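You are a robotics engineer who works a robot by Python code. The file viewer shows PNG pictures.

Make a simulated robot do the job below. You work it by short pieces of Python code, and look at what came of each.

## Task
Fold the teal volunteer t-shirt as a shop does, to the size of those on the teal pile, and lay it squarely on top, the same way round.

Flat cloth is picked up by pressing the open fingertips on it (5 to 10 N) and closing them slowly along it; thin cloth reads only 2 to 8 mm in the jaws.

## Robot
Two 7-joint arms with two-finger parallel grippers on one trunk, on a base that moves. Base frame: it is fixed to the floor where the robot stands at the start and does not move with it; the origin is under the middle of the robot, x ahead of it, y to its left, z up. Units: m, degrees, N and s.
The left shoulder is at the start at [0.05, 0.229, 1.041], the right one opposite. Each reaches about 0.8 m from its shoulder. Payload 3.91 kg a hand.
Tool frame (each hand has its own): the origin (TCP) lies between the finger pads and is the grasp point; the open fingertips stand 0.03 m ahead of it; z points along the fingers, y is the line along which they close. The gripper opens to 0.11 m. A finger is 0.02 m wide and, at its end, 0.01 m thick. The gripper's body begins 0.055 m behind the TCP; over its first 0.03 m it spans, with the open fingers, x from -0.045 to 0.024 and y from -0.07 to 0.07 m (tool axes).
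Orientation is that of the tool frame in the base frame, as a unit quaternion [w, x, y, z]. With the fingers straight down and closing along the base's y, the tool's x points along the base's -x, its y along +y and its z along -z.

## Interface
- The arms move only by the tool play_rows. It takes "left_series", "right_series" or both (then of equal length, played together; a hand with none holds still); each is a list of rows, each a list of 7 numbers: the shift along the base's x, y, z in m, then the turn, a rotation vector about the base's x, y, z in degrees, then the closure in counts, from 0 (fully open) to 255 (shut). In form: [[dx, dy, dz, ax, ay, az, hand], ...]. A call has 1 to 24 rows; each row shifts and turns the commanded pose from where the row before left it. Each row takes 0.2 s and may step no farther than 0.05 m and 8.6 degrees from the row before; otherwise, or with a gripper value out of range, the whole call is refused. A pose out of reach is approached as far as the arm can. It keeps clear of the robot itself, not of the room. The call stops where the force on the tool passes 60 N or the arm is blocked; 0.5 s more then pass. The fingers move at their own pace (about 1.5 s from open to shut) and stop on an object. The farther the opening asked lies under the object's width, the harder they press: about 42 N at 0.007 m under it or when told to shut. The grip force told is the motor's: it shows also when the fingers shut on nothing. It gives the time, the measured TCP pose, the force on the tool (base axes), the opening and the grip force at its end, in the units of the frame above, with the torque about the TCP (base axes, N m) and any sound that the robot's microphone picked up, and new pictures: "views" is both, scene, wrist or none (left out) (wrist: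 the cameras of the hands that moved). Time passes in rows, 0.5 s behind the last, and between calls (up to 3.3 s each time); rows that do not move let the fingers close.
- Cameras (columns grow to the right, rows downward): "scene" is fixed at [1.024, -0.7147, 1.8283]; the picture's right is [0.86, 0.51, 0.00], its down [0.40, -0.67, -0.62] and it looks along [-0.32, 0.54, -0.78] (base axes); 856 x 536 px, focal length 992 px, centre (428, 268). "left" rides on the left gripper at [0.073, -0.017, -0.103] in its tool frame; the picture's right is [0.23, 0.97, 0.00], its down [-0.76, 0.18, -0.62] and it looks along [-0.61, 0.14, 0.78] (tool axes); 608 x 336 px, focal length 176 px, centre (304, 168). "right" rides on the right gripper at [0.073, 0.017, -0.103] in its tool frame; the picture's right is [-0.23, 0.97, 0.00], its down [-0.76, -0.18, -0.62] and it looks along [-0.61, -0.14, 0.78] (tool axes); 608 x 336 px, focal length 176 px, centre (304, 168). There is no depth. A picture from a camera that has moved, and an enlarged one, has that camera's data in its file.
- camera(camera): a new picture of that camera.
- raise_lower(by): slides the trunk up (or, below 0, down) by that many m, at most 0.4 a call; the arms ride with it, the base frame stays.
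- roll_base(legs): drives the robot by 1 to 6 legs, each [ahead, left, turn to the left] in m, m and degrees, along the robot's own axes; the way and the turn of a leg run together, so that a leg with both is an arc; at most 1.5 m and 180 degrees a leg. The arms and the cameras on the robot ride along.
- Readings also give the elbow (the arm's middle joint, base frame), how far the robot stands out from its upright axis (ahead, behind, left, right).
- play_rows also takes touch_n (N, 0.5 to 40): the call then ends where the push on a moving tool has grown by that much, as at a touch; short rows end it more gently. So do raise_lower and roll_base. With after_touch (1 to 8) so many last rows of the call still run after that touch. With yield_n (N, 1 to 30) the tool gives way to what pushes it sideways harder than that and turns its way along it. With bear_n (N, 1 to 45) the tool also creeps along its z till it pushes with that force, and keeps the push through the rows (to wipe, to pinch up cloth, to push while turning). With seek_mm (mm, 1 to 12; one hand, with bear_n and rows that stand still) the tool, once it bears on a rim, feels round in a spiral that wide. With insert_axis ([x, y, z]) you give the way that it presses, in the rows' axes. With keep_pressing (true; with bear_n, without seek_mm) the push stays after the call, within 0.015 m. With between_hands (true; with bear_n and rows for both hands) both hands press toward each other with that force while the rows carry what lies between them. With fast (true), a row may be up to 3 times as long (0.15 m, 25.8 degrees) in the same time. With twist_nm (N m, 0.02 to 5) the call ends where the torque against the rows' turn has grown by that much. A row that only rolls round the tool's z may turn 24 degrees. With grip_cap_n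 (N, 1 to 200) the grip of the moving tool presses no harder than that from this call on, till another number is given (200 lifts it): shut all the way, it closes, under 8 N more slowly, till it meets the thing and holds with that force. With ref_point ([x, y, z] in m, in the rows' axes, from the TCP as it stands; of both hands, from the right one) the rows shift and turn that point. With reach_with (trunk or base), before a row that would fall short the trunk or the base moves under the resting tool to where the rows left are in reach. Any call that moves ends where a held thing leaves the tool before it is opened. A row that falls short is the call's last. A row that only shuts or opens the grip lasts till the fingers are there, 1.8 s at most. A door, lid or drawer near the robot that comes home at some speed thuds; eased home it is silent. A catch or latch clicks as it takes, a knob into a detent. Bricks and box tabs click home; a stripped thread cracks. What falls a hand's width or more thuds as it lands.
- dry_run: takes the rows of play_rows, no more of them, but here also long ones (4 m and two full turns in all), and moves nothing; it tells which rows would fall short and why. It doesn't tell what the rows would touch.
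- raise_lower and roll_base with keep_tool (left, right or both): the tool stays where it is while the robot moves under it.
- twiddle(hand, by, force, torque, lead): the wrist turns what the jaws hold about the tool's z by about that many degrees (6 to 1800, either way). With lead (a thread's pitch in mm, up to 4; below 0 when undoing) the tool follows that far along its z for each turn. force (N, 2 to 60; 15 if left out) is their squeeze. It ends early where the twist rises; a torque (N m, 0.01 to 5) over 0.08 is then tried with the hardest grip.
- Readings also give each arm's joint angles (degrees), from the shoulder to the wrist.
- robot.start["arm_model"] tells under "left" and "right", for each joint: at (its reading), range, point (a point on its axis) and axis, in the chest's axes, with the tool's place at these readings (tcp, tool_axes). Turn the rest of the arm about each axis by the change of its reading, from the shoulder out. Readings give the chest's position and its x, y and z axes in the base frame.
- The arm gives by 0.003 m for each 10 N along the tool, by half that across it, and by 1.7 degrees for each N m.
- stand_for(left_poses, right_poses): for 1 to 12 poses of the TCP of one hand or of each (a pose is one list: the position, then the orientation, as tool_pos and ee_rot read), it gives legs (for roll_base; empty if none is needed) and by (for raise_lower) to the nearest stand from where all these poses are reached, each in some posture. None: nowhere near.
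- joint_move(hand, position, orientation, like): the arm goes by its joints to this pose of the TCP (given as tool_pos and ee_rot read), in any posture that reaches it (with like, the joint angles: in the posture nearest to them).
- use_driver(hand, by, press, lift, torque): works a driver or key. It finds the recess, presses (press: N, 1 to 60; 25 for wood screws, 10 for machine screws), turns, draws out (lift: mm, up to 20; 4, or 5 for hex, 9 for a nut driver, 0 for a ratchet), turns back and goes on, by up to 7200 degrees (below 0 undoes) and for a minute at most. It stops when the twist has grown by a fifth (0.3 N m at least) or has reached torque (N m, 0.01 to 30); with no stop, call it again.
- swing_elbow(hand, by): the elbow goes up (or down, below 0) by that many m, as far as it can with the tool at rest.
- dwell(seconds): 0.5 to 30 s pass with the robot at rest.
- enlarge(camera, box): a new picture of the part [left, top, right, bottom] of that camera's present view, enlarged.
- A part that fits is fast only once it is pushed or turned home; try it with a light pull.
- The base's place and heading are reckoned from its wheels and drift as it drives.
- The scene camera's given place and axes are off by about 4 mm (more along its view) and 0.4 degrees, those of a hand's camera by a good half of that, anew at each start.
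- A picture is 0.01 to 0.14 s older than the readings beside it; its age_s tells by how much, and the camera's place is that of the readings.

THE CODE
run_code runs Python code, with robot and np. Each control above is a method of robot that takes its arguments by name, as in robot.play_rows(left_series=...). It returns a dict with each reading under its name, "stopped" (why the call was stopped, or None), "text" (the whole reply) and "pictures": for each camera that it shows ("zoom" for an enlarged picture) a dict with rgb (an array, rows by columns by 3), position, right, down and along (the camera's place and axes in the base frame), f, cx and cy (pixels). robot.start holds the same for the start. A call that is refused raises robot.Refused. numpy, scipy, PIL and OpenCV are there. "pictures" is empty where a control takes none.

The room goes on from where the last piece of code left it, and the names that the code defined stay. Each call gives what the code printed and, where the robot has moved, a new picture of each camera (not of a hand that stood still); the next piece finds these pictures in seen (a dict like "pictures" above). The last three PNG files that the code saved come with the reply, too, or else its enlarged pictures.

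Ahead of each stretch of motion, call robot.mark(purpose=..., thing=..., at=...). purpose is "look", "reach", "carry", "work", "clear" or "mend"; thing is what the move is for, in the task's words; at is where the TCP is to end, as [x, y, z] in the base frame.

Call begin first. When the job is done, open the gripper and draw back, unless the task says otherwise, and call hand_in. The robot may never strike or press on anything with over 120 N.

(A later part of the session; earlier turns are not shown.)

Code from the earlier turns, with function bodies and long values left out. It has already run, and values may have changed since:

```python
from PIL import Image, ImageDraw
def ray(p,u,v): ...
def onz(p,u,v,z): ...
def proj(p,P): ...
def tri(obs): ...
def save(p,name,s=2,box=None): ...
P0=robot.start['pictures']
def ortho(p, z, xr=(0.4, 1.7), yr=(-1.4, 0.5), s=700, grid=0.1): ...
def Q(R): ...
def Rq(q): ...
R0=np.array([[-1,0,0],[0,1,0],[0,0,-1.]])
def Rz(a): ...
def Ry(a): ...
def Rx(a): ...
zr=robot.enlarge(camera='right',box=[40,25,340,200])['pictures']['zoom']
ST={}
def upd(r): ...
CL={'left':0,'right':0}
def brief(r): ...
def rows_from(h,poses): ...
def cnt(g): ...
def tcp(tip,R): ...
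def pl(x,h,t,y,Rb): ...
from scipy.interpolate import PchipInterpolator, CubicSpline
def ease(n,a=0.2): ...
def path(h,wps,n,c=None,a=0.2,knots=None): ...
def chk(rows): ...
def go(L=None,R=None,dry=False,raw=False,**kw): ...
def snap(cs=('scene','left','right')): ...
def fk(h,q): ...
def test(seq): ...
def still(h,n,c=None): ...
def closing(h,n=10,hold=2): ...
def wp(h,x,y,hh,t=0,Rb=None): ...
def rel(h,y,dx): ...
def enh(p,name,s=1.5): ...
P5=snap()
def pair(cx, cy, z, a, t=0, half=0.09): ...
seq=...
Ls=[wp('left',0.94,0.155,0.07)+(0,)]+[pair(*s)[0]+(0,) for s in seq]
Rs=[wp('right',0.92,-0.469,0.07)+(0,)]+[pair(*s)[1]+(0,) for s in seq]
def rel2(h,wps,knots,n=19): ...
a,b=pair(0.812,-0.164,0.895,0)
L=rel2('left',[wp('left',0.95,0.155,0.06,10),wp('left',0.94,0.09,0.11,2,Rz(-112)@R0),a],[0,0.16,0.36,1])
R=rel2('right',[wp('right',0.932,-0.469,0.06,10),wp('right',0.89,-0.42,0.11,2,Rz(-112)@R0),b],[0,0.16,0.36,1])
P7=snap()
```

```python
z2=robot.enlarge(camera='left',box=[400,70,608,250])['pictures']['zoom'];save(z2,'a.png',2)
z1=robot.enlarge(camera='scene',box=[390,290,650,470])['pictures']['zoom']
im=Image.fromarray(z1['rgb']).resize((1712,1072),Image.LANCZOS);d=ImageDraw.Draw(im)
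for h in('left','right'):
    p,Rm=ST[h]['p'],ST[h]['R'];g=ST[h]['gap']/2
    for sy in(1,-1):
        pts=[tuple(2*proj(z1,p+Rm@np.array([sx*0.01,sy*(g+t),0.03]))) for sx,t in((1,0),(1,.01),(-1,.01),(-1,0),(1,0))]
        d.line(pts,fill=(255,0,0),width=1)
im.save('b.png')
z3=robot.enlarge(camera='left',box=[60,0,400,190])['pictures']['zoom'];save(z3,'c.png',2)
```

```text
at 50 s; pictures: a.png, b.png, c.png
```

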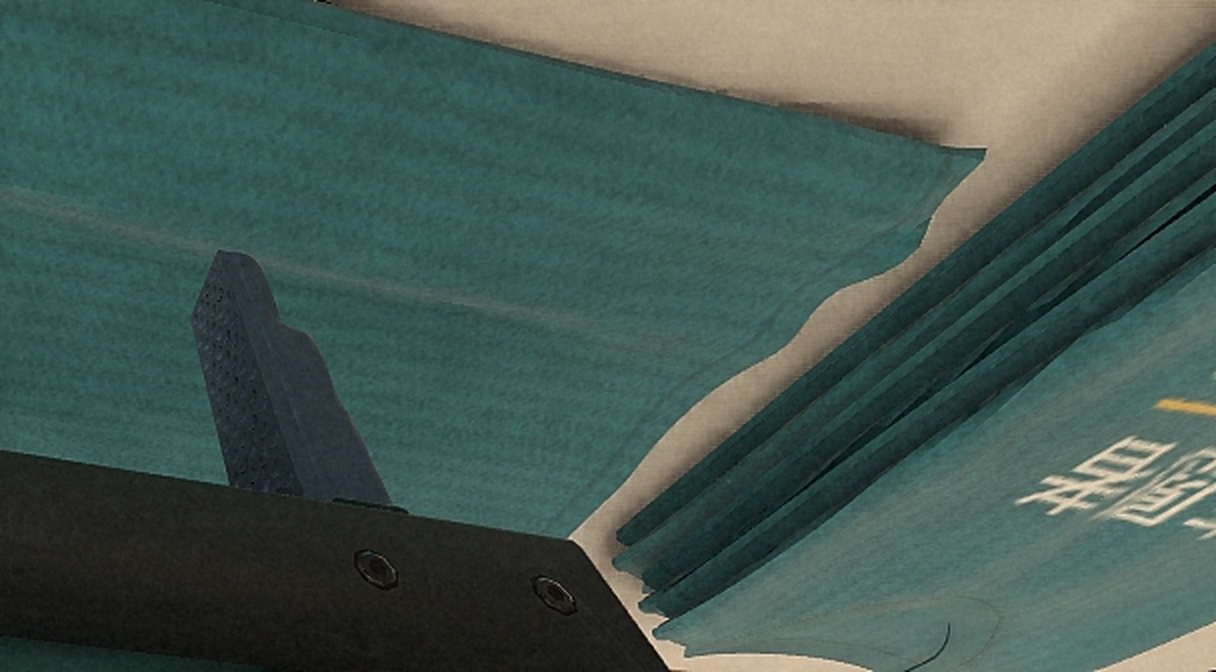

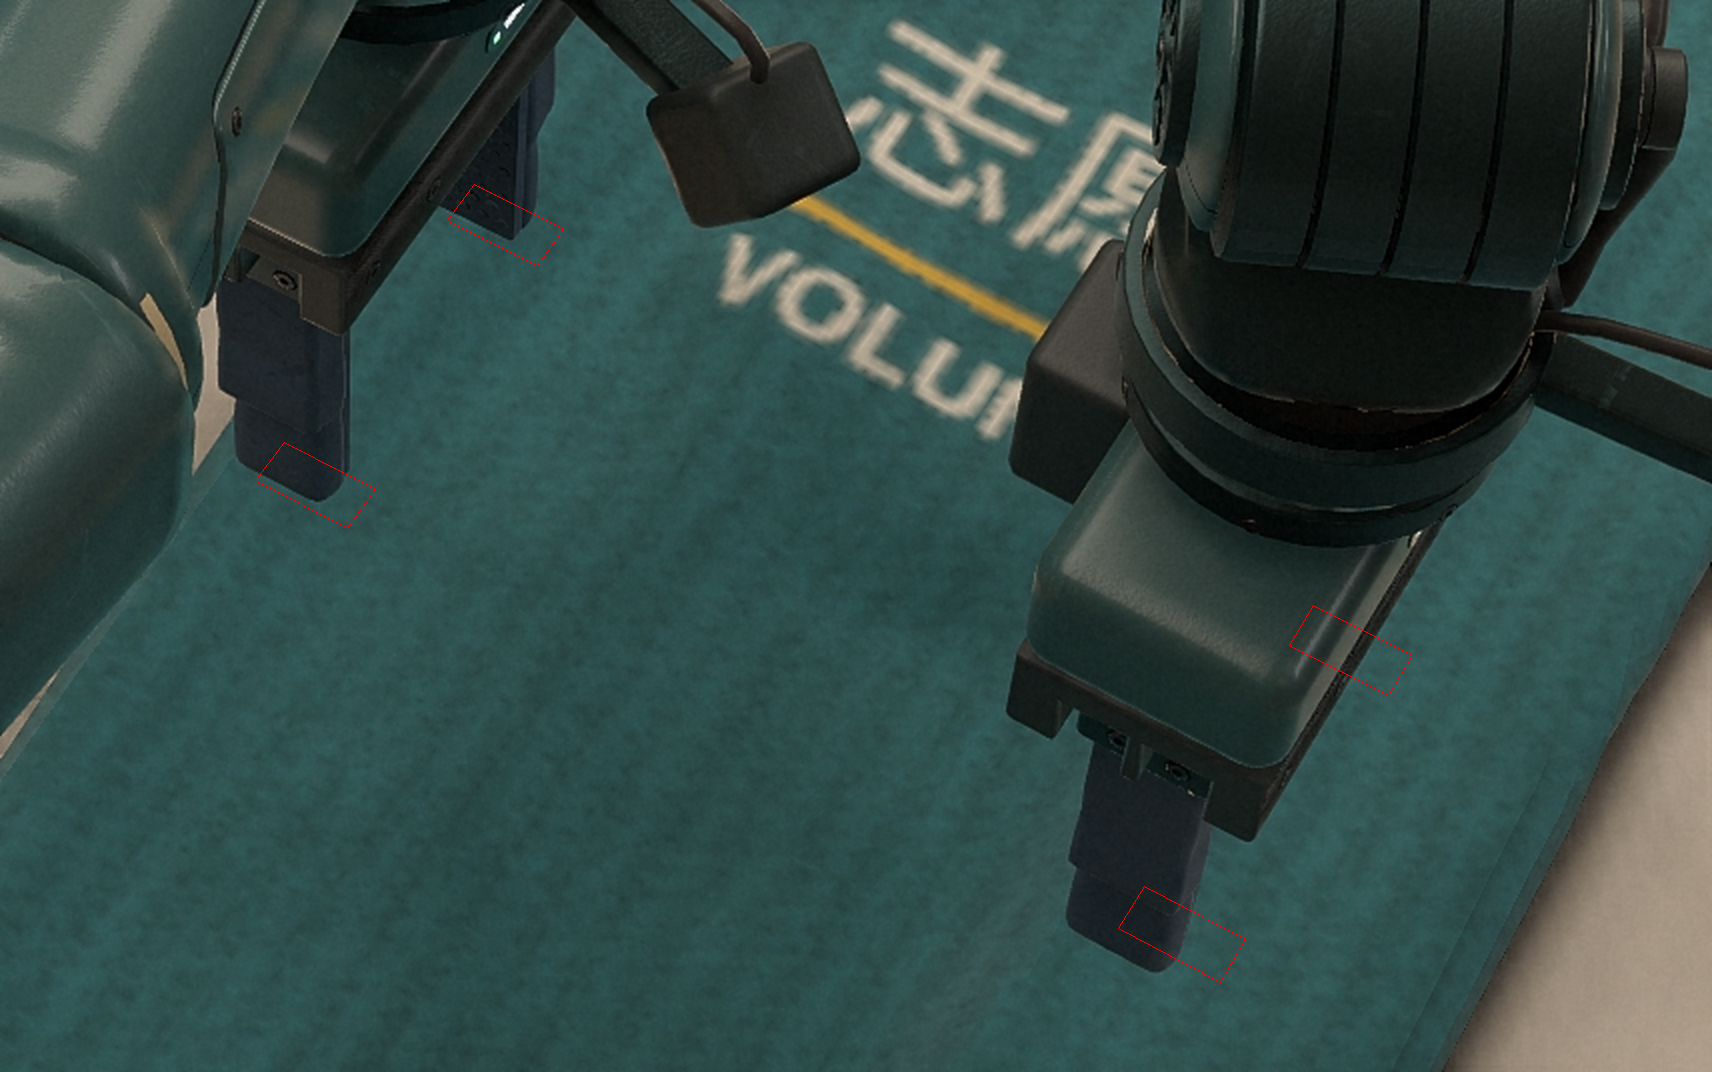

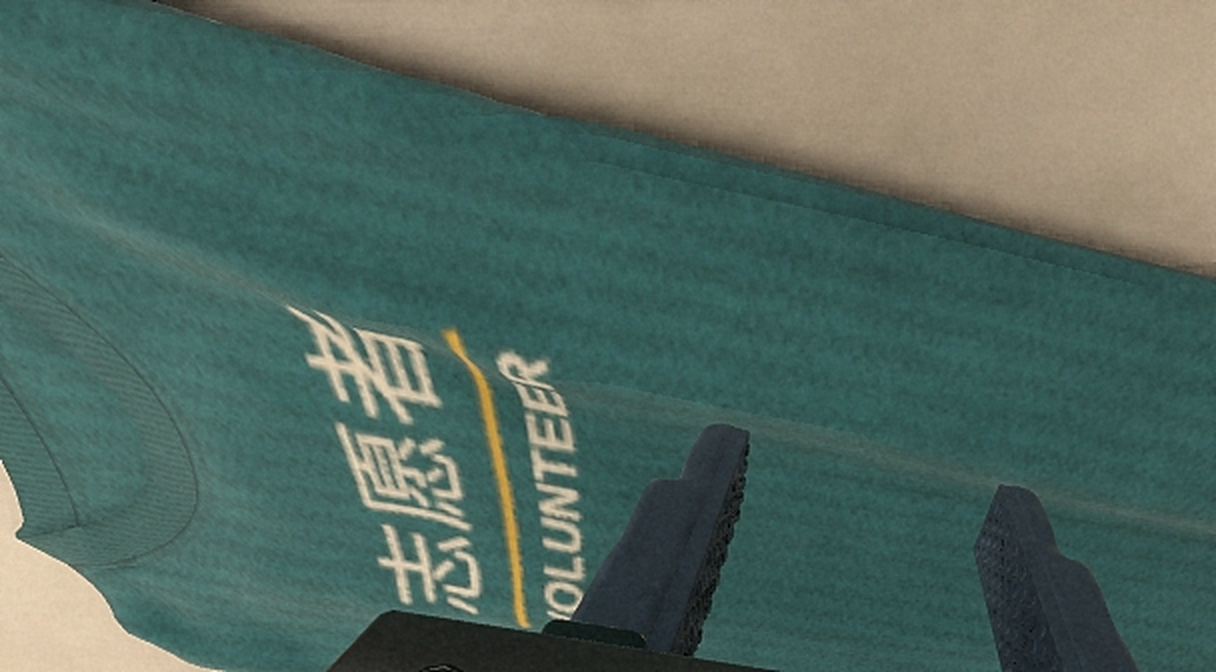

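```python
RG=Rz(-180.3)@R0
robot.mark(purpose='reach',thing='teal volunteer t-shirt, middle of the strip',at=[0.904,-0.1645,0.818])
L=path('left',[([0.904,-0.1645,0.826],RG)],6,a=0.35);R=path('right',[([0.722,-0.171,0.822],RG)],6,a=0.35)
r=go(L,R)
r=go(still('left',6),still('right',6),raw=True,bear_n=8,keep_pressing=True)
ok=min(r['left_wrist_force'][2],r['right_wrist_force'][2])>5
if ok:
    robot.mark(purpose='work',thing='teal volunteer t-shirt, pinch the half line',at=[0.904,-0.1645,0.818])
    def closing3(h):
        return [[0,0,0,0,0,0,int(round(c))] for c in list(np.linspace(CL[h],222,8)[1:])+[255,255,255]]
    r=go(closing3('left'),closing3('right'),raw=True,bear_n=8)
    robot.enlarge(camera='left',box=[200,50,420,200]);robot.enlarge(camera='right',box=[200,50,420,200])
```

```text
t 51.8 stopped None
left [0.9037, -0.1644, 0.8256] z [ 0. -0. -1.] x [ 1. -0.  0.] F [-0.1, -0.2, 0.3] gap 0.0583 grip 0.1 q [81.1, 9.2, -103.8, 71.2, 86.3, -72.7, -116.3] elb [0.7589, 0.0839, 1.1051]
right [0.722, -0.1709, 0.8215] z [ 0.  0. -1.] x [ 1.   -0.01  0.  ] F [-0.2, 0.0, 0.0] gap 0.0598 grip 0.0 q [84.5, 11.5, -112.9, 109.5, -103.9, 69.4, 101.9] elb [0.7579, -0.4489, 1.1209]
   left joints allow a turn about the tool's z of: [50.0, -290.0]
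   right joints allow a turn about the tool's z of: [100.0, -270.0]
   robot x, y, heading: [0.4061, -0.1753, 0.1]
   chest position: [0.4036, -0.1751, 1.1581]
t 53.1 stopped None
left [0.9041, -0.1643, 0.8177] z [ 0.01  0.   -1.  ] x [1.   0.   0.01] F [-1.1, 1.2, 8.5] gap 0.0583 grip 0.0 q [80.1, 8.7, -104.0, 69.9, 85.6, -72.1, -116.8] elb [0.7581, 0.0811, 1.1]
right [0.7217, -0.1708, 0.8127] z [ 0. -0. -1.] x [ 1.   -0.01  0.  ] F [0.3, -1.5, 9.1] gap 0.0598 grip 0.3 q [83.5, 11.2, -113.6, 108.5, -105.0, 68.9, 101.9] elb [0.7582, -0.447, 1.1151]
   left joints allow a turn about the tool's z of: [50.0, -290.0]
   right joints allow a turn about the tool's z of: [100.0, -270.0]
   robot x, y, heading: [0.4061, -0.1753, 0.1]
   chest position: [0.4023, -0.175, 1.1584]
t 61.7 stopped None
left [0.904, -0.1658, 0.8179] z [ 0.01 -0.   -1.  ] x [ 1.   -0.    0.01] F [-0.2, -0.1, 7.3] gap 0.0079 grip 18.8 q [79.9, 8.8, -103.7, 70.2, 85.2, -72.1, -116.7] elb [0.7579, 0.081, 1.0989]
right [0.7218, -0.1702, 0.8131] z [ 0.01  0.01 -1.  ] x [ 1.   -0.01  0.01] F [0.1, -1.4, 9.0] gap 0.0082 grip 24.1 q [83.3, 11.3, -113.4, 108.8, -105.4, 68.9, 101.9] elb [0.7579, -0.4482, 1.1149]
   left joints allow a turn about the tool's z of: [50.0, -290.0]
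   right joints allow a turn about the tool's z of: [100.0, -270.0]
   robot x, y, heading: [0.4061, -0.1753, 0.1]
   chest position: [0.4025, -0.1752, 1.1583]
at 62 s; pictures: scene, right, left, 112_zoom.png, 113_zoom.png
```

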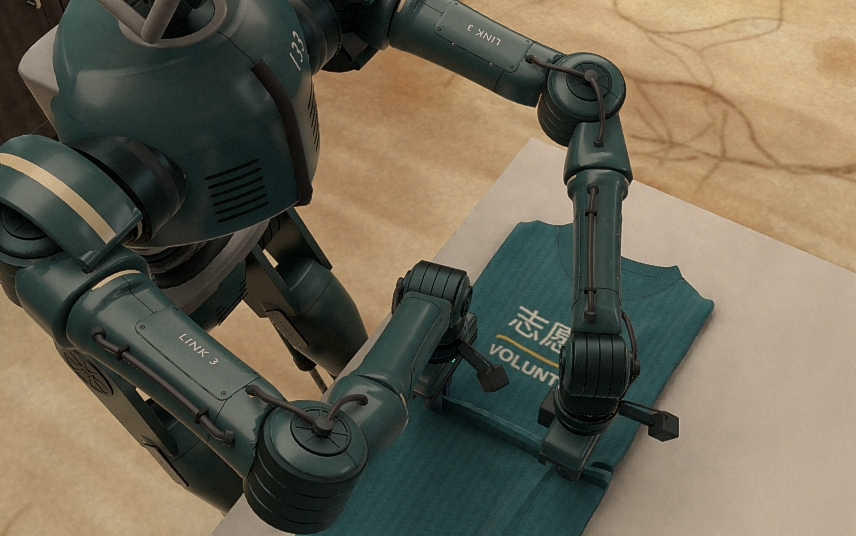

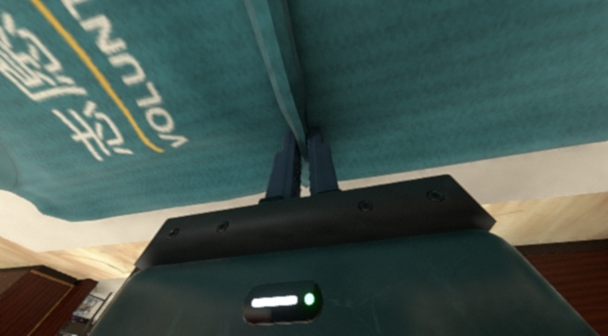

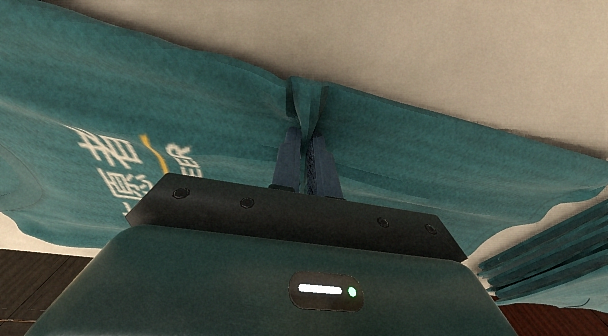

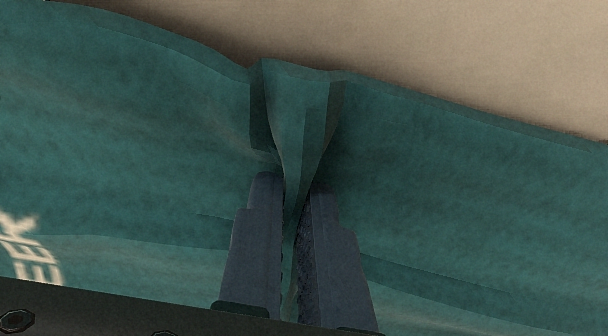

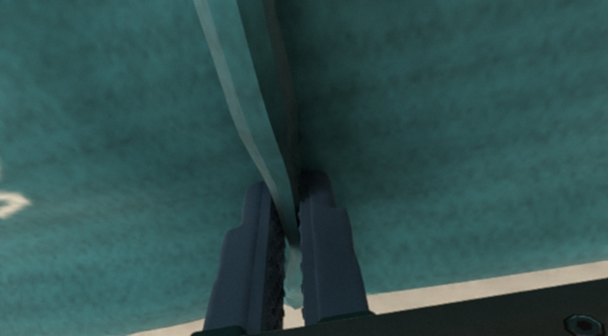

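```python
robot.mark(purpose='work',thing='teal volunteer t-shirt, fold in half',at=[0.905,-0.165,1.19])
L=path('left',[([0.9055,-0.165,1.192],RG)],18);R=path('right',[([0.721,-0.171,1.187],RG)],18)
go(L,R,dry=True)
r=go(L,R)
robot.enlarge(camera='scene',box=[380,150,780,500]);robot.enlarge(camera='left',box=[200,0,420,200]);robot.enlarge(camera='right',box=[200,0,420,200])
```

```text
[(np.float64(0.026), np.float64(0.0)), (np.float64(0.026), np.float64(0.0))] every row is in reach
t 65.7 stopped None
left [0.9048, -0.1635, 1.1881] z [-0.01 -0.   -1.  ] x [ 1.   -0.   -0.01] F [-0.5, -0.3, -0.6] gap 0.0078 grip 18.3 q [114.3, 6.5, -87.0, 60.5, 109.2, -106.4, -122.6] elb [0.7359, 0.0682, 1.2871]
right [0.7207, -0.1721, 1.1836] z [-0.01 -0.   -1.  ] x [ 1.   -0.01 -0.01] F [0.1, -0.1, -0.9] gap 0.008 grip 24.1 q [117.4, 14.6, -77.8, 101.8, -59.0, 101.9, 93.7] elb [0.7219, -0.4642, 1.3031]
   left joints allow a turn about the tool's z of: [50.0, -310.0]
   right joints allow a turn about the tool's z of: [120.0, -270.0]
   robot x, y, heading: [0.4061, -0.1753, 0.1]
   chest position: [0.4034, -0.1753, 1.1587]
at 66 s; pictures: scene, right, left, 117_zoom.png, 118_zoom.png, 119_zoom.png
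```

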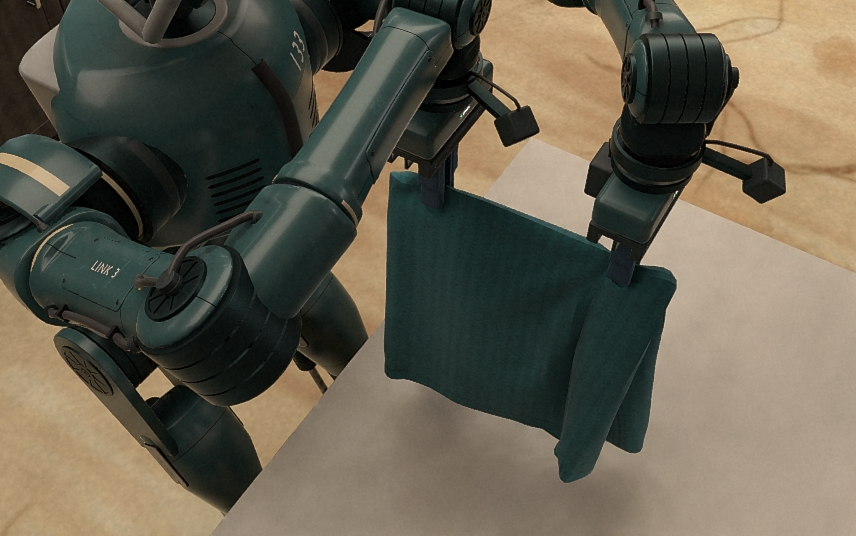

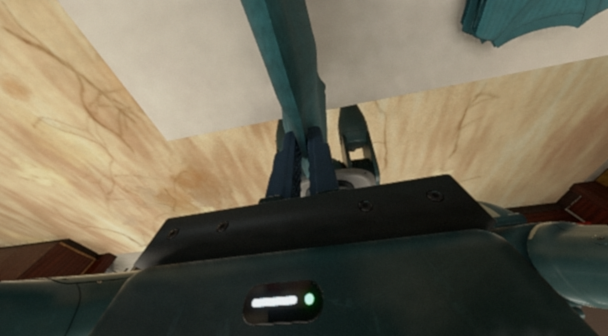

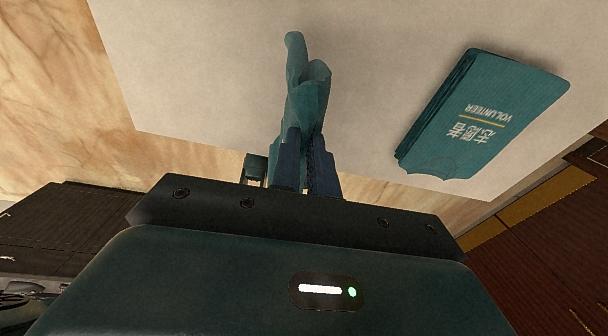

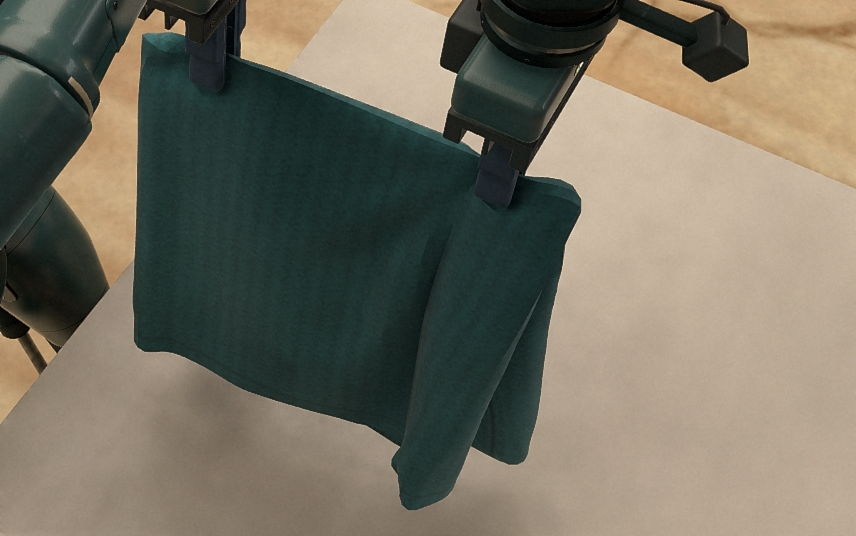

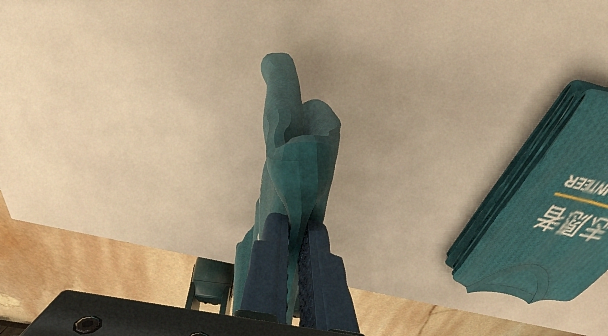

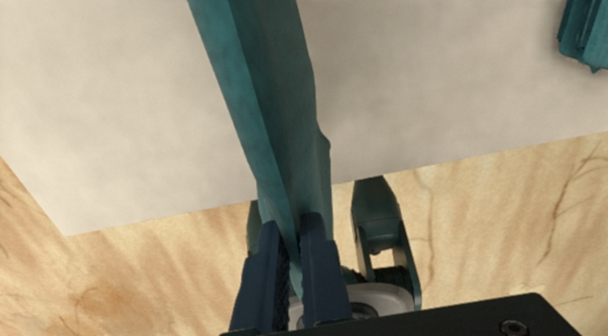

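```python
P8=snap()
z1=robot.enlarge(camera='scene',box=[490,330,720,500])['pictures']['zoom']
z2=robot.enlarge(camera='left',box=[250,20,370,150])['pictures']['zoom']
def br(p,g=1.8): return np.clip(p['rgb'].astype('f4')*g,0,255).astype('u1')
save(br(z1,2.2),'a.png',1.5);save(br(z2,1.4),'b.png',2.2)
ortho(P8['scene'],0.853,(0.6,1.05),(-0.3,0.1),2000,0.05).save('c.png')
for uv in [(388,377),(556,440),(554,450),(562,481),(575,482),(592,470),(640,451)]:
    print(uv,np.round(onz(P8['scene'],*uv,0.853),3),np.round(onz(P8['scene'],*uv,0.845),3))
for uv in [(294,32),(318,60),(331,72),(308,75)]:
    print(uv,np.round(onz(P8['left'],*uv,0.853),3))
```

```text
(388, 377) [ 0.67  -0.204  0.853] [ 0.668 -0.2    0.845]
(556, 440) [ 0.874 -0.18   0.853] [ 0.873 -0.176  0.845]
(554, 450) [ 0.877 -0.192  0.853] [ 0.876 -0.188  0.845]
(562, 481) [ 0.901 -0.221  0.853] [ 0.9   -0.217  0.845]
(575, 482) [ 0.914 -0.215  0.853] [ 0.913 -0.211  0.845]
(592, 470) [ 0.923 -0.193  0.853] [ 0.923 -0.189  0.845]
(640, 451) [ 0.959 -0.145  0.853] [ 0.959 -0.141  0.845]
(294, 32) [ 0.967 -0.13   0.853]
(318, 60) [ 0.932 -0.189  0.853]
(331, 72) [ 0.916 -0.223  0.853]
(308, 75) [ 0.899 -0.175  0.853]
at 67 s; pictures: a.png, b.png, c.png
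```

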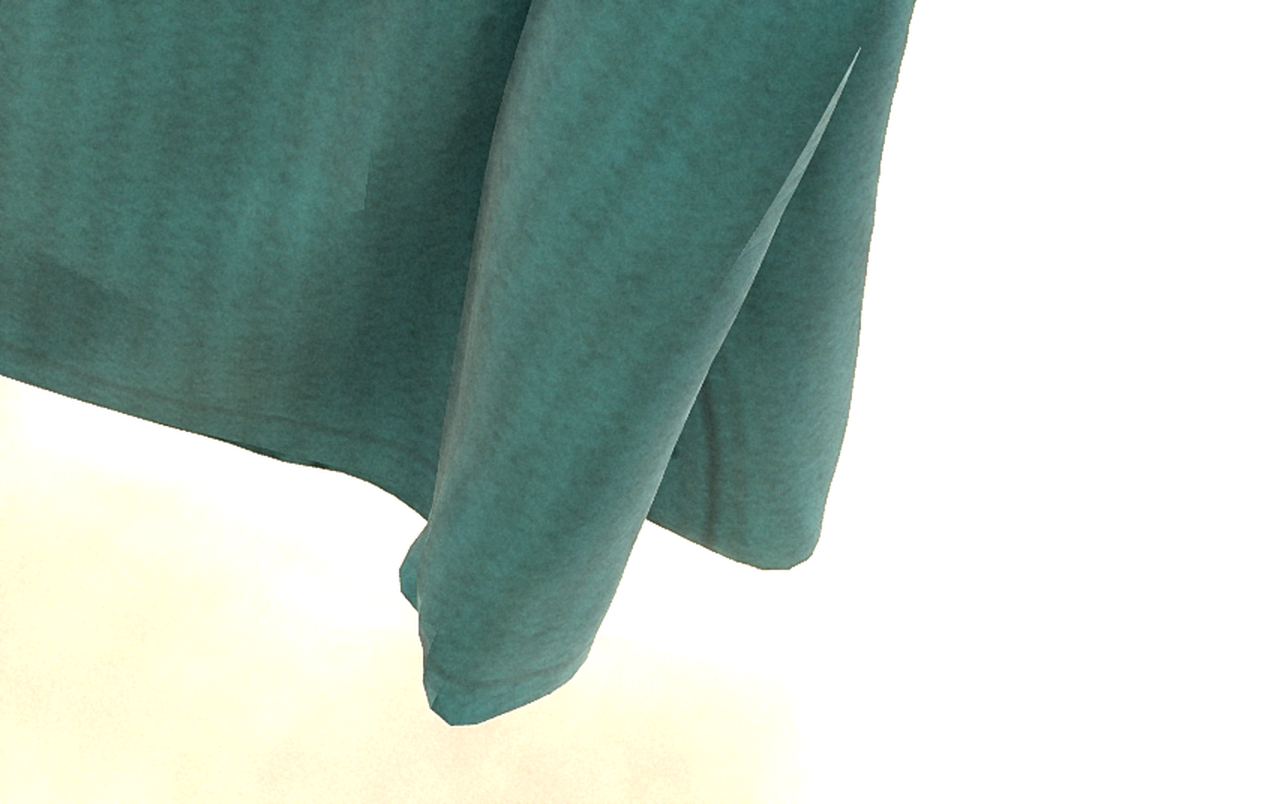

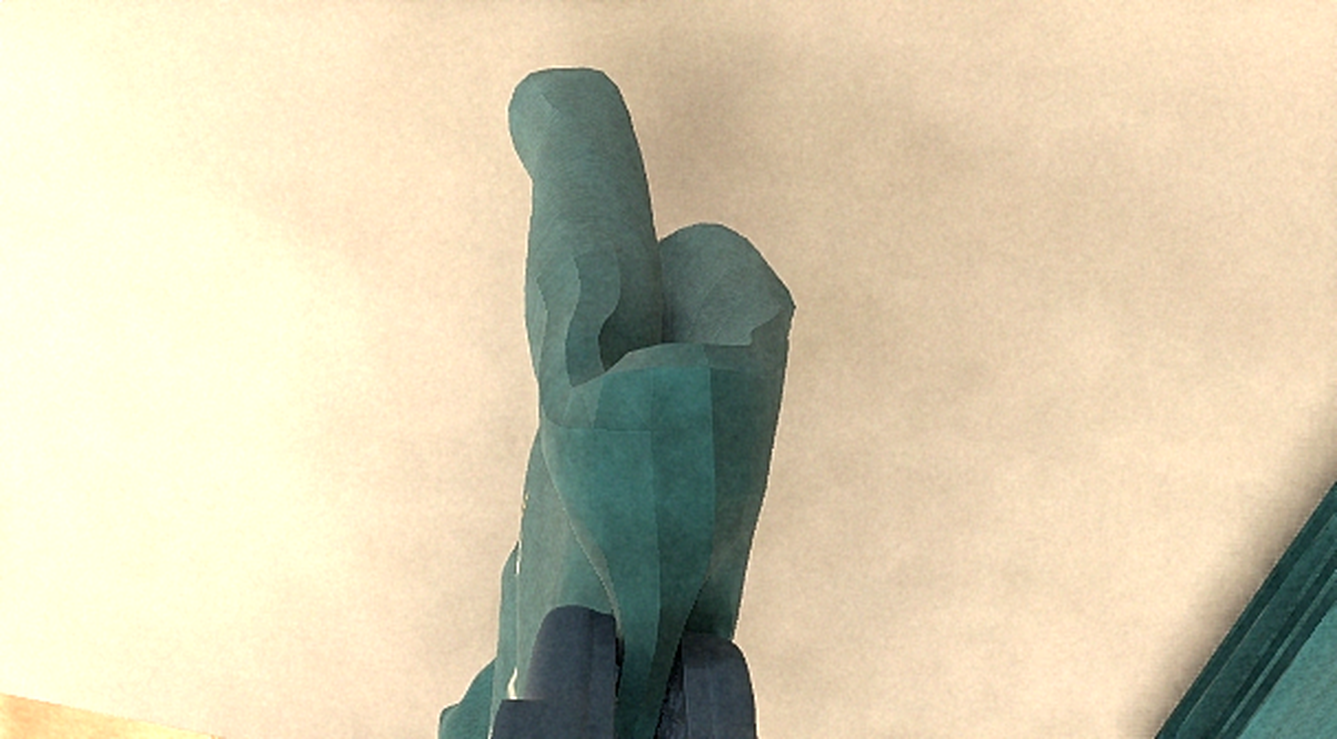

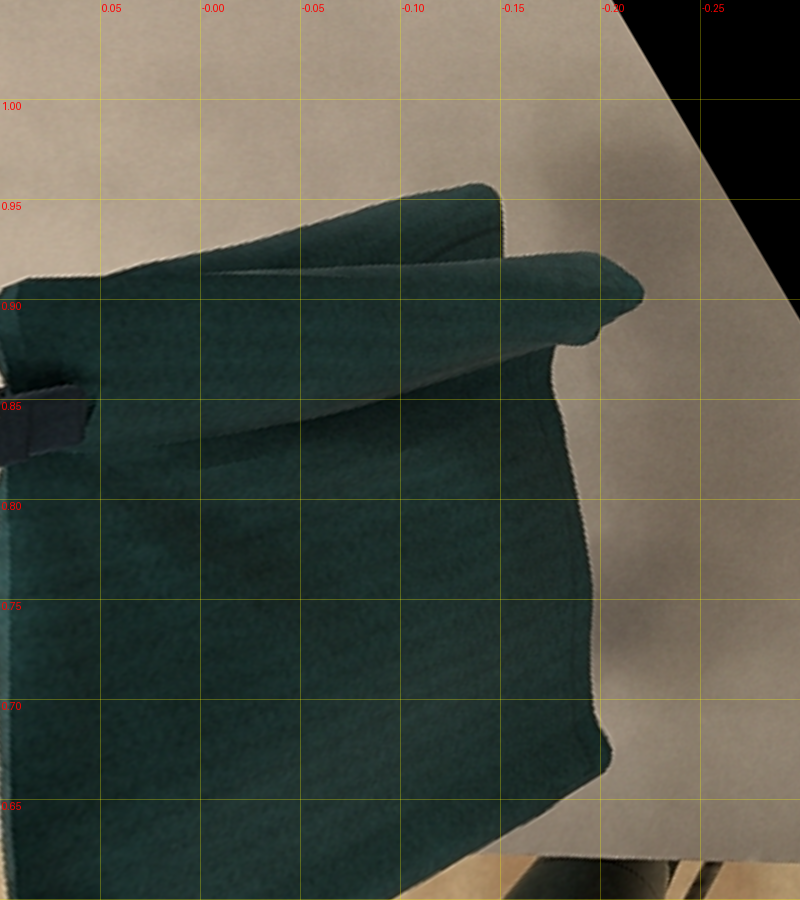

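```python
for uv in [(258,62),(292,115),(305,200),(265,235),(215,290)]:
    o,d=ray(P8['scene'],*uv);print(uv,np.round(o+d*(-0.175-o[1])/d[1],3))
zp=robot.enlarge(camera='left',box=[380,35,590,195])['pictures']['zoom']
ortho(zp,0.826,(0.6,1.1),(-0.95,-0.45),1800,0.05).save('a.png')
ortho(zr,0.826,(0.6,1.1),(-0.95,-0.45),1800,0.05).save('b.png')
# dry run in the present stand, shifted by the 0.02 m that the base will be nearer
for x0,t0 in ((0.62,0),(0.60,15),(0.59,20)):
    seq=[(0.80,-0.17,1.175,25),(0.75,-0.175,1.19,55),(0.70,-0.175,1.195,90,t0/2),(x0,-0.175,1.18,90,t0),(x0,-0.175,1.13,90,t0),(0.8,-0.175,0.98,90,15),(0.978,-0.175,0.845,90,15),(0.985,-0.175,0.90,90,10)]
    print(x0,t0);go([pair(*s)[0]+(255,) for s in seq],[pair(*s)[1]+(255,) for s in seq],dry=True)
```

```text
(258, 62) [ 0.526 -0.175  1.235]
(292, 115) [ 0.557 -0.175  1.184]
(305, 200) [ 0.558 -0.175  1.066]
(265, 235) [ 0.492 -0.175  0.97 ]
(215, 290) [ 0.383 -0.175  0.795]
0.62 0
[(np.float64(0.241), np.float64(35.0)), (np.float64(0.241), np.float64(35.0))] every row is in reach
0.6 15
[(np.float64(0.25), np.float64(35.8)), (np.float64(0.25), np.float64(35.8))] every row is in reach
0.59 20
[(np.float64(0.256), np.float64(36.4)), (np.float64(0.256), np.float64(36.4))] every row is in reach
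at 67 s; pictures: scene, a.png, b.png
```

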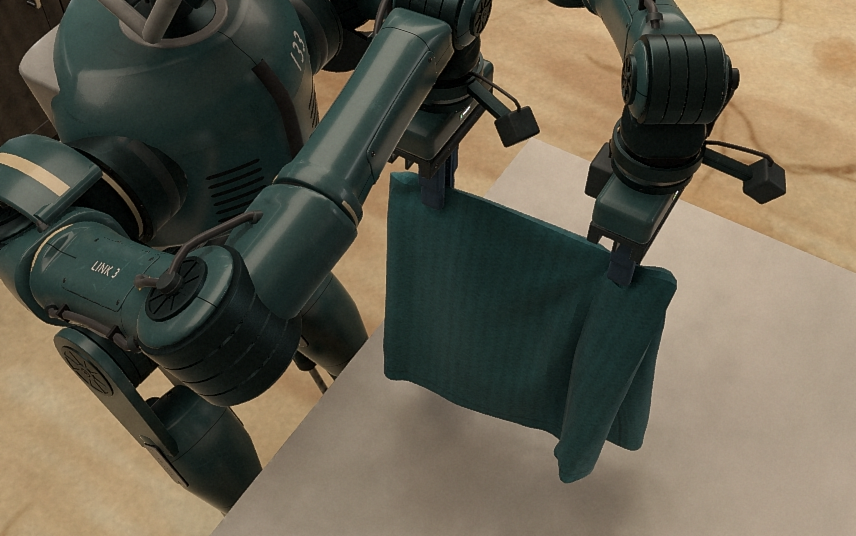

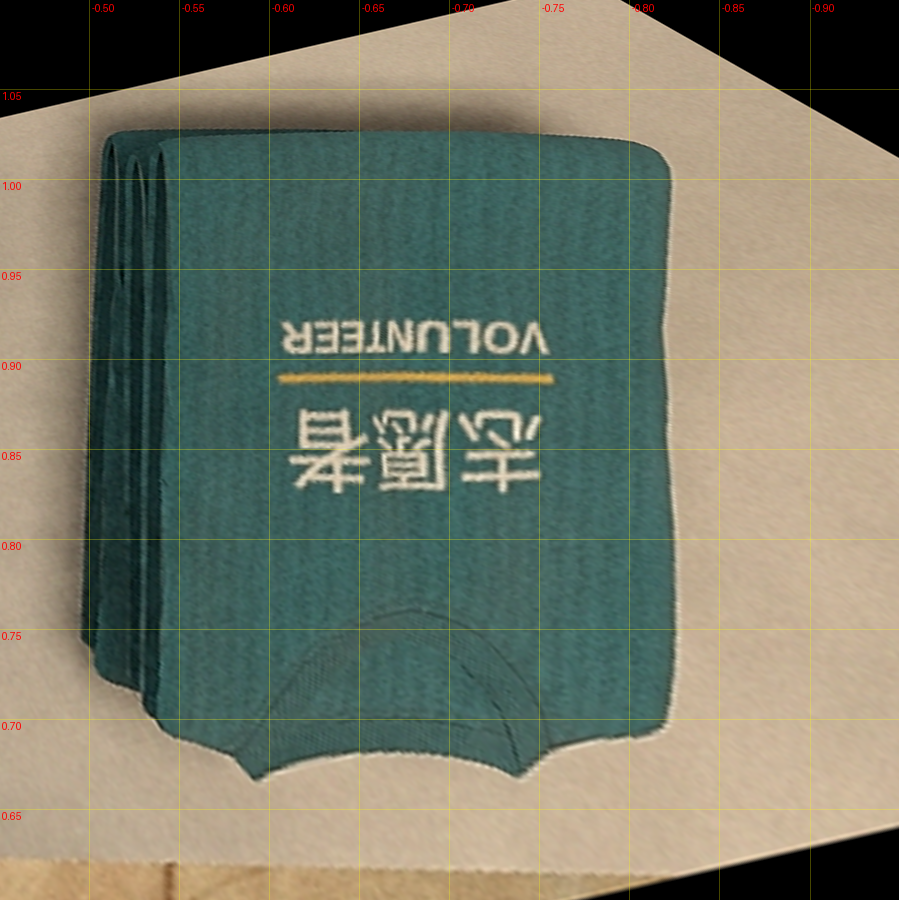

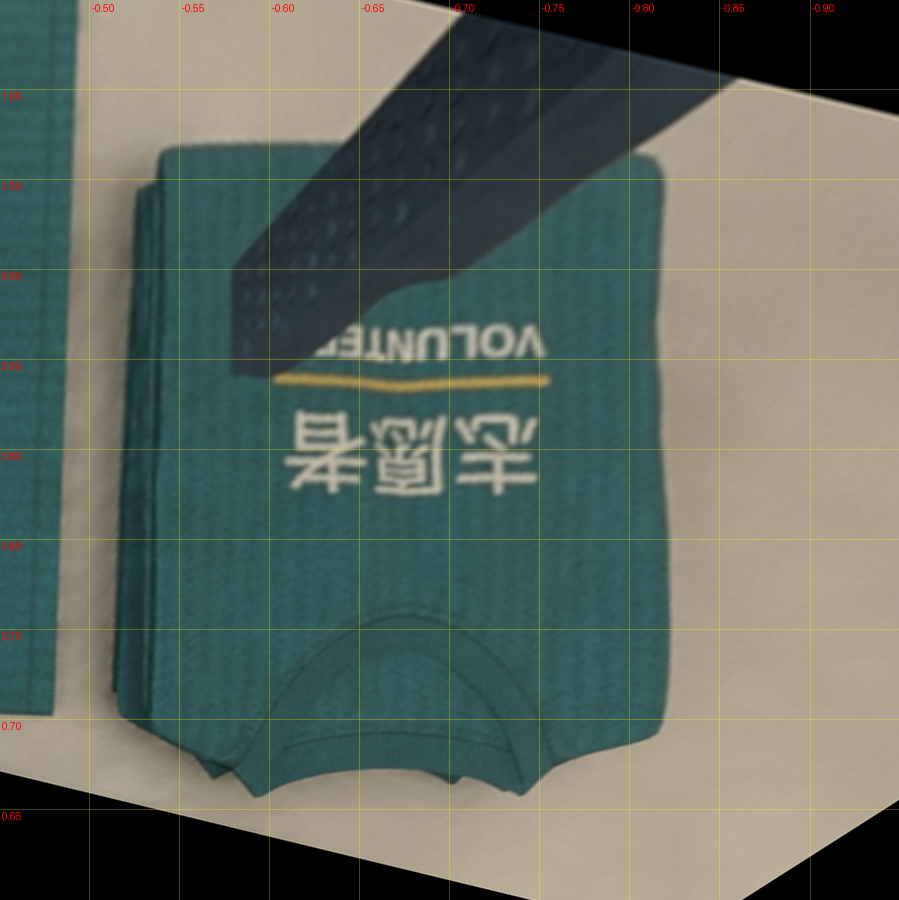

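```python
def pair2(cx,cy,z,a,t=0,half=0.094):
    Rb=Rz(-180.3+a)@R0;R=Ry(t)@Rb;e=Rb[:,0];c=np.array([cx,cy,z]);f=a/90
    off=np.array([0.0015*f,0.003*(1-f),0.0022])
    return (tcp(c+half*e+off,R),R),(tcp(c-half*e-off,R),R)
def pairpath(seq,n,a=0.2):
    # seq rows: cx,cy,z,a,t ; first row is the present state
    S=np.array(seq,float);d=np.linalg.norm(np.diff(S[:,:3],axis=0),axis=1)+0.0016*np.abs(np.diff(S[:,3]))+1e-5
    k=np.r_[0,np.cumsum(d)]/d.sum();f=PchipInterpolator(k,S)
    ps=[pair2(*f(min(x,1))) for x in ease(n,a)]
    return [p[0]+(255,) for p in ps],[p[1]+(255,) for p in ps]
L,R=pairpath([(0.8128,-0.168,1.156,0,0),(0.78,-0.171,1.182,30,1),(0.68,-0.175,1.198,90,8)],17)
go(L,R,dry=True)
robot.mark(purpose='carry',thing='folded teal t-shirt to the teal pile',at=[0.70,-0.585,1.23])
r=go(L,R)
P9=snap(('scene',));save(P9['scene'],'a.png',1.3)
if r['stopped'] is None and min(r['left_finger_gap'],r['right_finger_gap'])>0.006:
    r=robot.roll_base(legs=[[0.017,-0.50,0]]);upd(r);brief(r)
    P10=snap()
    ortho(P10['left'],0.826,(0.55,1.1),(-0.95,-0.4),1600,0.05).save('b.png')
    ortho(P10['right'],0.826,(0.55,1.1),(-0.95,-0.4),1600,0.05).save('c.png')
```

```text
[(np.float64(0.021), np.float64(7.1)), (np.float64(0.015), np.float64(7.1))] every row is in reach
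t 70.7 stopped None
left [0.6865, -0.0808, 1.2292] z [-0.14  0.   -0.99] x [0.01 1.   0.  ] F [-0.2, -0.7, -0.6] gap 0.0072 grip 15.8 q [138.3, 32.7, -94.1, 108.3, 143.6, -99.8, -11.6] elb [0.636, 0.2039, 1.3611]
right [0.6819, -0.2688, 1.2256] z [-0.14 -0.   -0.99] x [ 0.01  1.   -0.  ] F [0.0, 0.6, -0.8] gap 0.0074 grip 21.6 q [124.4, 31.9, -77.8, 109.5, -42.4, 106.6, -0.6] elb [0.6761, -0.5521, 1.318]
   left joints allow a turn about the tool's z of: [170.0, -210.0]
   right joints allow a turn about the tool's z of: [210.0, -180.0]
   robot x, y, heading: [0.4061, -0.1753, 0.1]
   chest position: [0.4035, -0.1752, 1.1593]
t 77.8 stopped stopped in leg 1: the robot was blocked (the scanner: something stands in the base's way); the commanded pose is now the measured one
left [0.6936, -0.2857, 1.2292] z [-0.14  0.   -0.99] x [0. 1. 0.] F [-0.3, -0.7, -0.6] gap 0.0072 grip 16.2 q [138.3, 32.7, -94.2, 108.3, 143.6, -99.7, -11.4] elb [0.642, -0.0012, 1.3611]
right [0.6892, -0.4737, 1.2253] z [-0.14 -0.   -0.99] x [ 0.01  1.   -0.  ] F [-0.2, 0.2, -0.8] gap 0.0074 grip 21.4 q [124.4, 31.9, -77.8, 109.5, -42.4, 106.6, -0.5] elb [0.6829, -0.7571, 1.3179]
   robot x, y, heading: [0.4128, -0.3817, -0.0]
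   chest position: [0.4107, -0.3807, 1.1597]
   stops so far: 1
   stopped in leg 1: the robot was blocked (the scanner: something stands in the base's way); the commanded pose is now the measured one
at 78 s; pictures: scene, right, left, a.png, b.png, c.png
```

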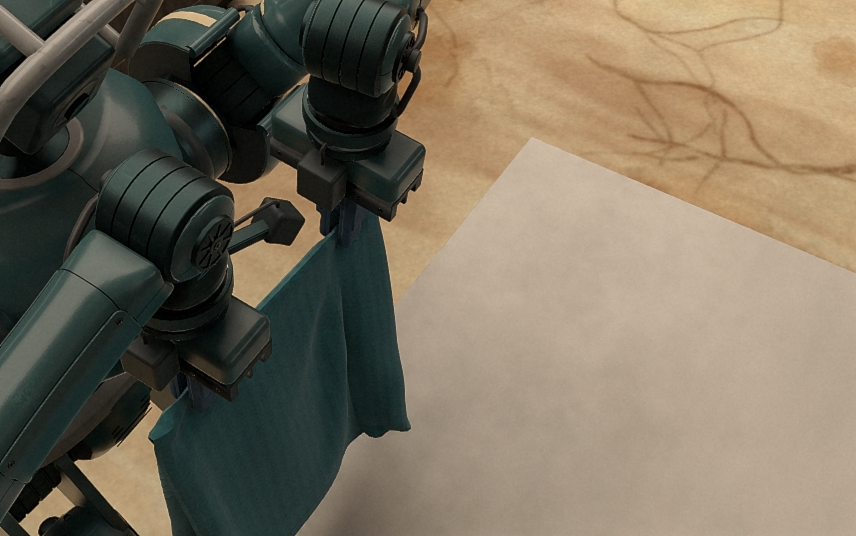

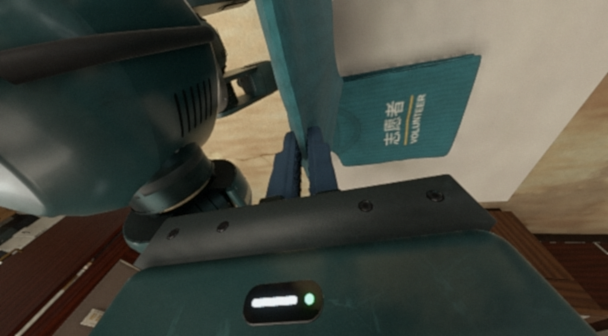

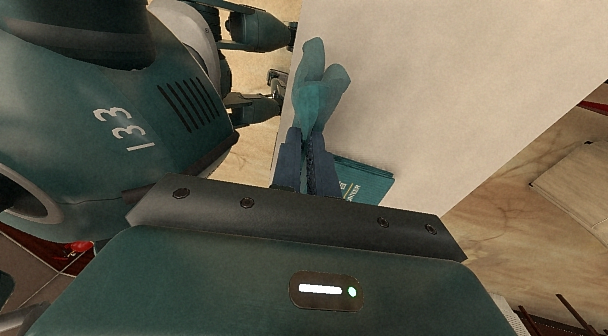

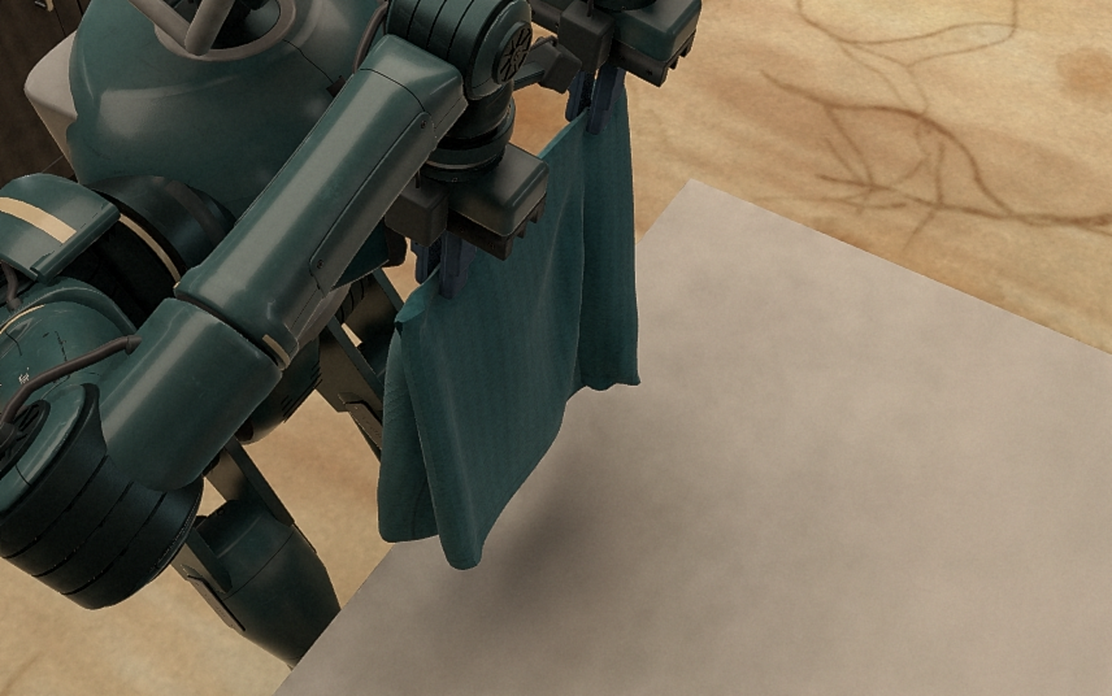

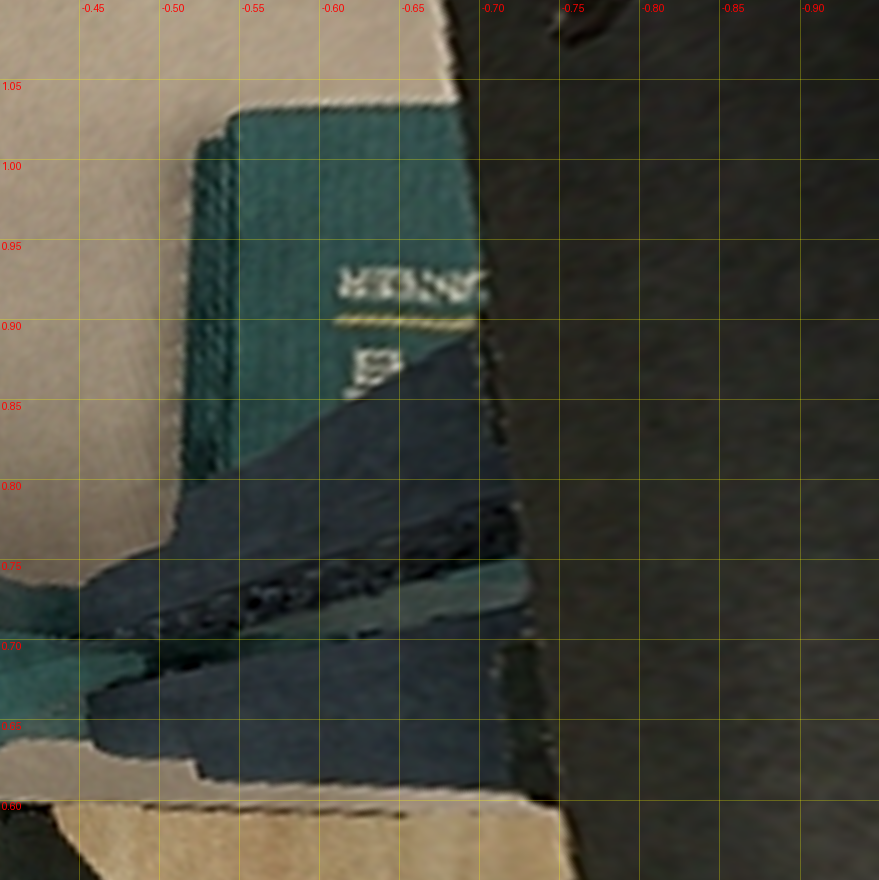

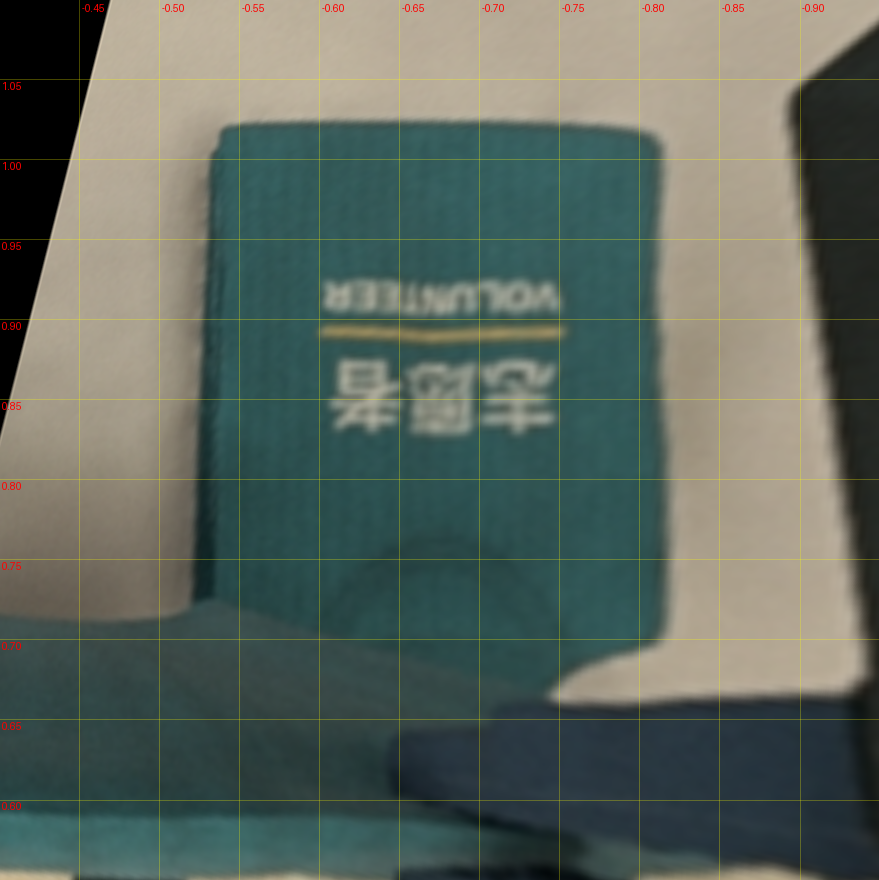

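```python
print(r['text'])
for a,b in (((124,59),(228,134)),((173,71),(259,128)),((124,59),(146,173)),((173,71),(204,165))):
    print(tri([(P0['left'],*a),(P0['right'],*b)]))
print([np.round(onz(P0['left'],*a,0),2) for a in ((124,59),(173,71))])
za=robot.enlarge(camera='left',box=[170,0,350,180])['pictures']['zoom'];save(br(za,1.3),'a.png',2)
zb=robot.enlarge(camera='right',box=[150,0,330,180])['pictures']['zoom'];save(br(zb,1.5),'b.png',2)
for x,z,t in ((0.8,0.85,0),(0.9,0.85,0),(0.95,0.85,0),(0.98,0.85,0),(0.997,0.85,0),(0.997,0.85,-15),(0.997,0.85,-30),(0.66,1.18,0)):
    a,b=pair(x,-0.68,z,90,t)
    print(x,z,t,robot.stand_for(left_poses=[list(a[0])+Q(a[1])],right_poses=[list(b[0])+Q(b[1])])['text'].replace('\n',' '))
```

```text
clock: 77.8
left_tool_pos: [0.6936, -0.2857, 1.2292]
left_ee_rot: [-0.05, 0.705, 0.705, -0.05]
left_wrist_force: [-0.3, -0.7, -0.6]
left_moment: [0.03, -0.03, -0.06]
left_finger_gap: 0.0072
left_gripper_force: 16.2
left_joint angles: [138.3, 32.7, -94.2, 108.3, 143.6, -99.7, -11.4]
left_elbow: [0.642, -0.0012, 1.3611]
right_tool_pos: [0.6892, -0.4737, 1.2253]
right_ee_rot: [-0.048, 0.709, 0.702, -0.05]
right_wrist_force: [-0.2, 0.2, -0.8]
right_moment: [0.01, -0.02, -0.07]
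right_finger_gap: 0.0074
right_gripper_force: 21.4
right_joint angles: [124.4, 31.9, -77.8, 109.5, -42.4, 106.6, -0.5]
right_elbow: [0.6829, -0.7571, 1.3179]
trunk travel left (down, up): [-0.379, 0.124]
robot x, y, heading: [0.4128, -0.3817, -0.0]
stands out: [0.36, 0.3, 0.44, 0.44]
chest position: [0.4107, -0.3807, 1.1597]
chest axes: [[1.0, -0.0005, -0.0001], [0.0005, 1.0, 0.0], [0.0001, 0.0, 1.0]]
stops so far: 1
stopped in leg 1: the robot was blocked (the scanner: something stands in the base's way); the commanded pose is now the measured one
(array([ 0.73945359, -0.82098927,  0.03334208]), [array([ 0.9, -3.2]), array([0.2, 2.6])])
(array([ 0.76674388, -0.61891226, -0.0297325 ]), [array([ 0.7, -2. ]), array([-0. ,  1.7])])
(array([0.20540202, 0.31365269, 1.44963692]), [array([41.6, 58.2]), array([-45.6, -26.1])])
(array([0.25032616, 0.11537315, 1.33208475]), [array([87.8, 82.5]), array([-96.3, -29.2])])
[array([ 0.77, -0.86,  0.  ]), array([ 0.77, -0.61,  0.  ])]
0.8 0.85 0 legs: [[-0.075, -0.225, 0.0]] by: 0.0
0.9 0.85 0 legs: [[0.0, -0.3, 0.0]] by: -0.3
0.95 0.85 0 legs: [[0.0, -0.3, 0.0]] by: -0.3
0.98 0.85 0 legs: [[0.0, -0.3, 0.0]] by: -0.3
0.997 0.85 0 legs: None by: None
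0.997 0.85 -15 legs: [[0.0, -0.3, 0.0]] by: -0.3
0.997 0.85 -30 legs: [[0.0, -0.3, 0.0]] by: -0.3
0.66 1.18 0 legs: [[-0.15, -0.15, 0.0]] by: 0.1
at 78 s; pictures: scene, a.png, b.png
```

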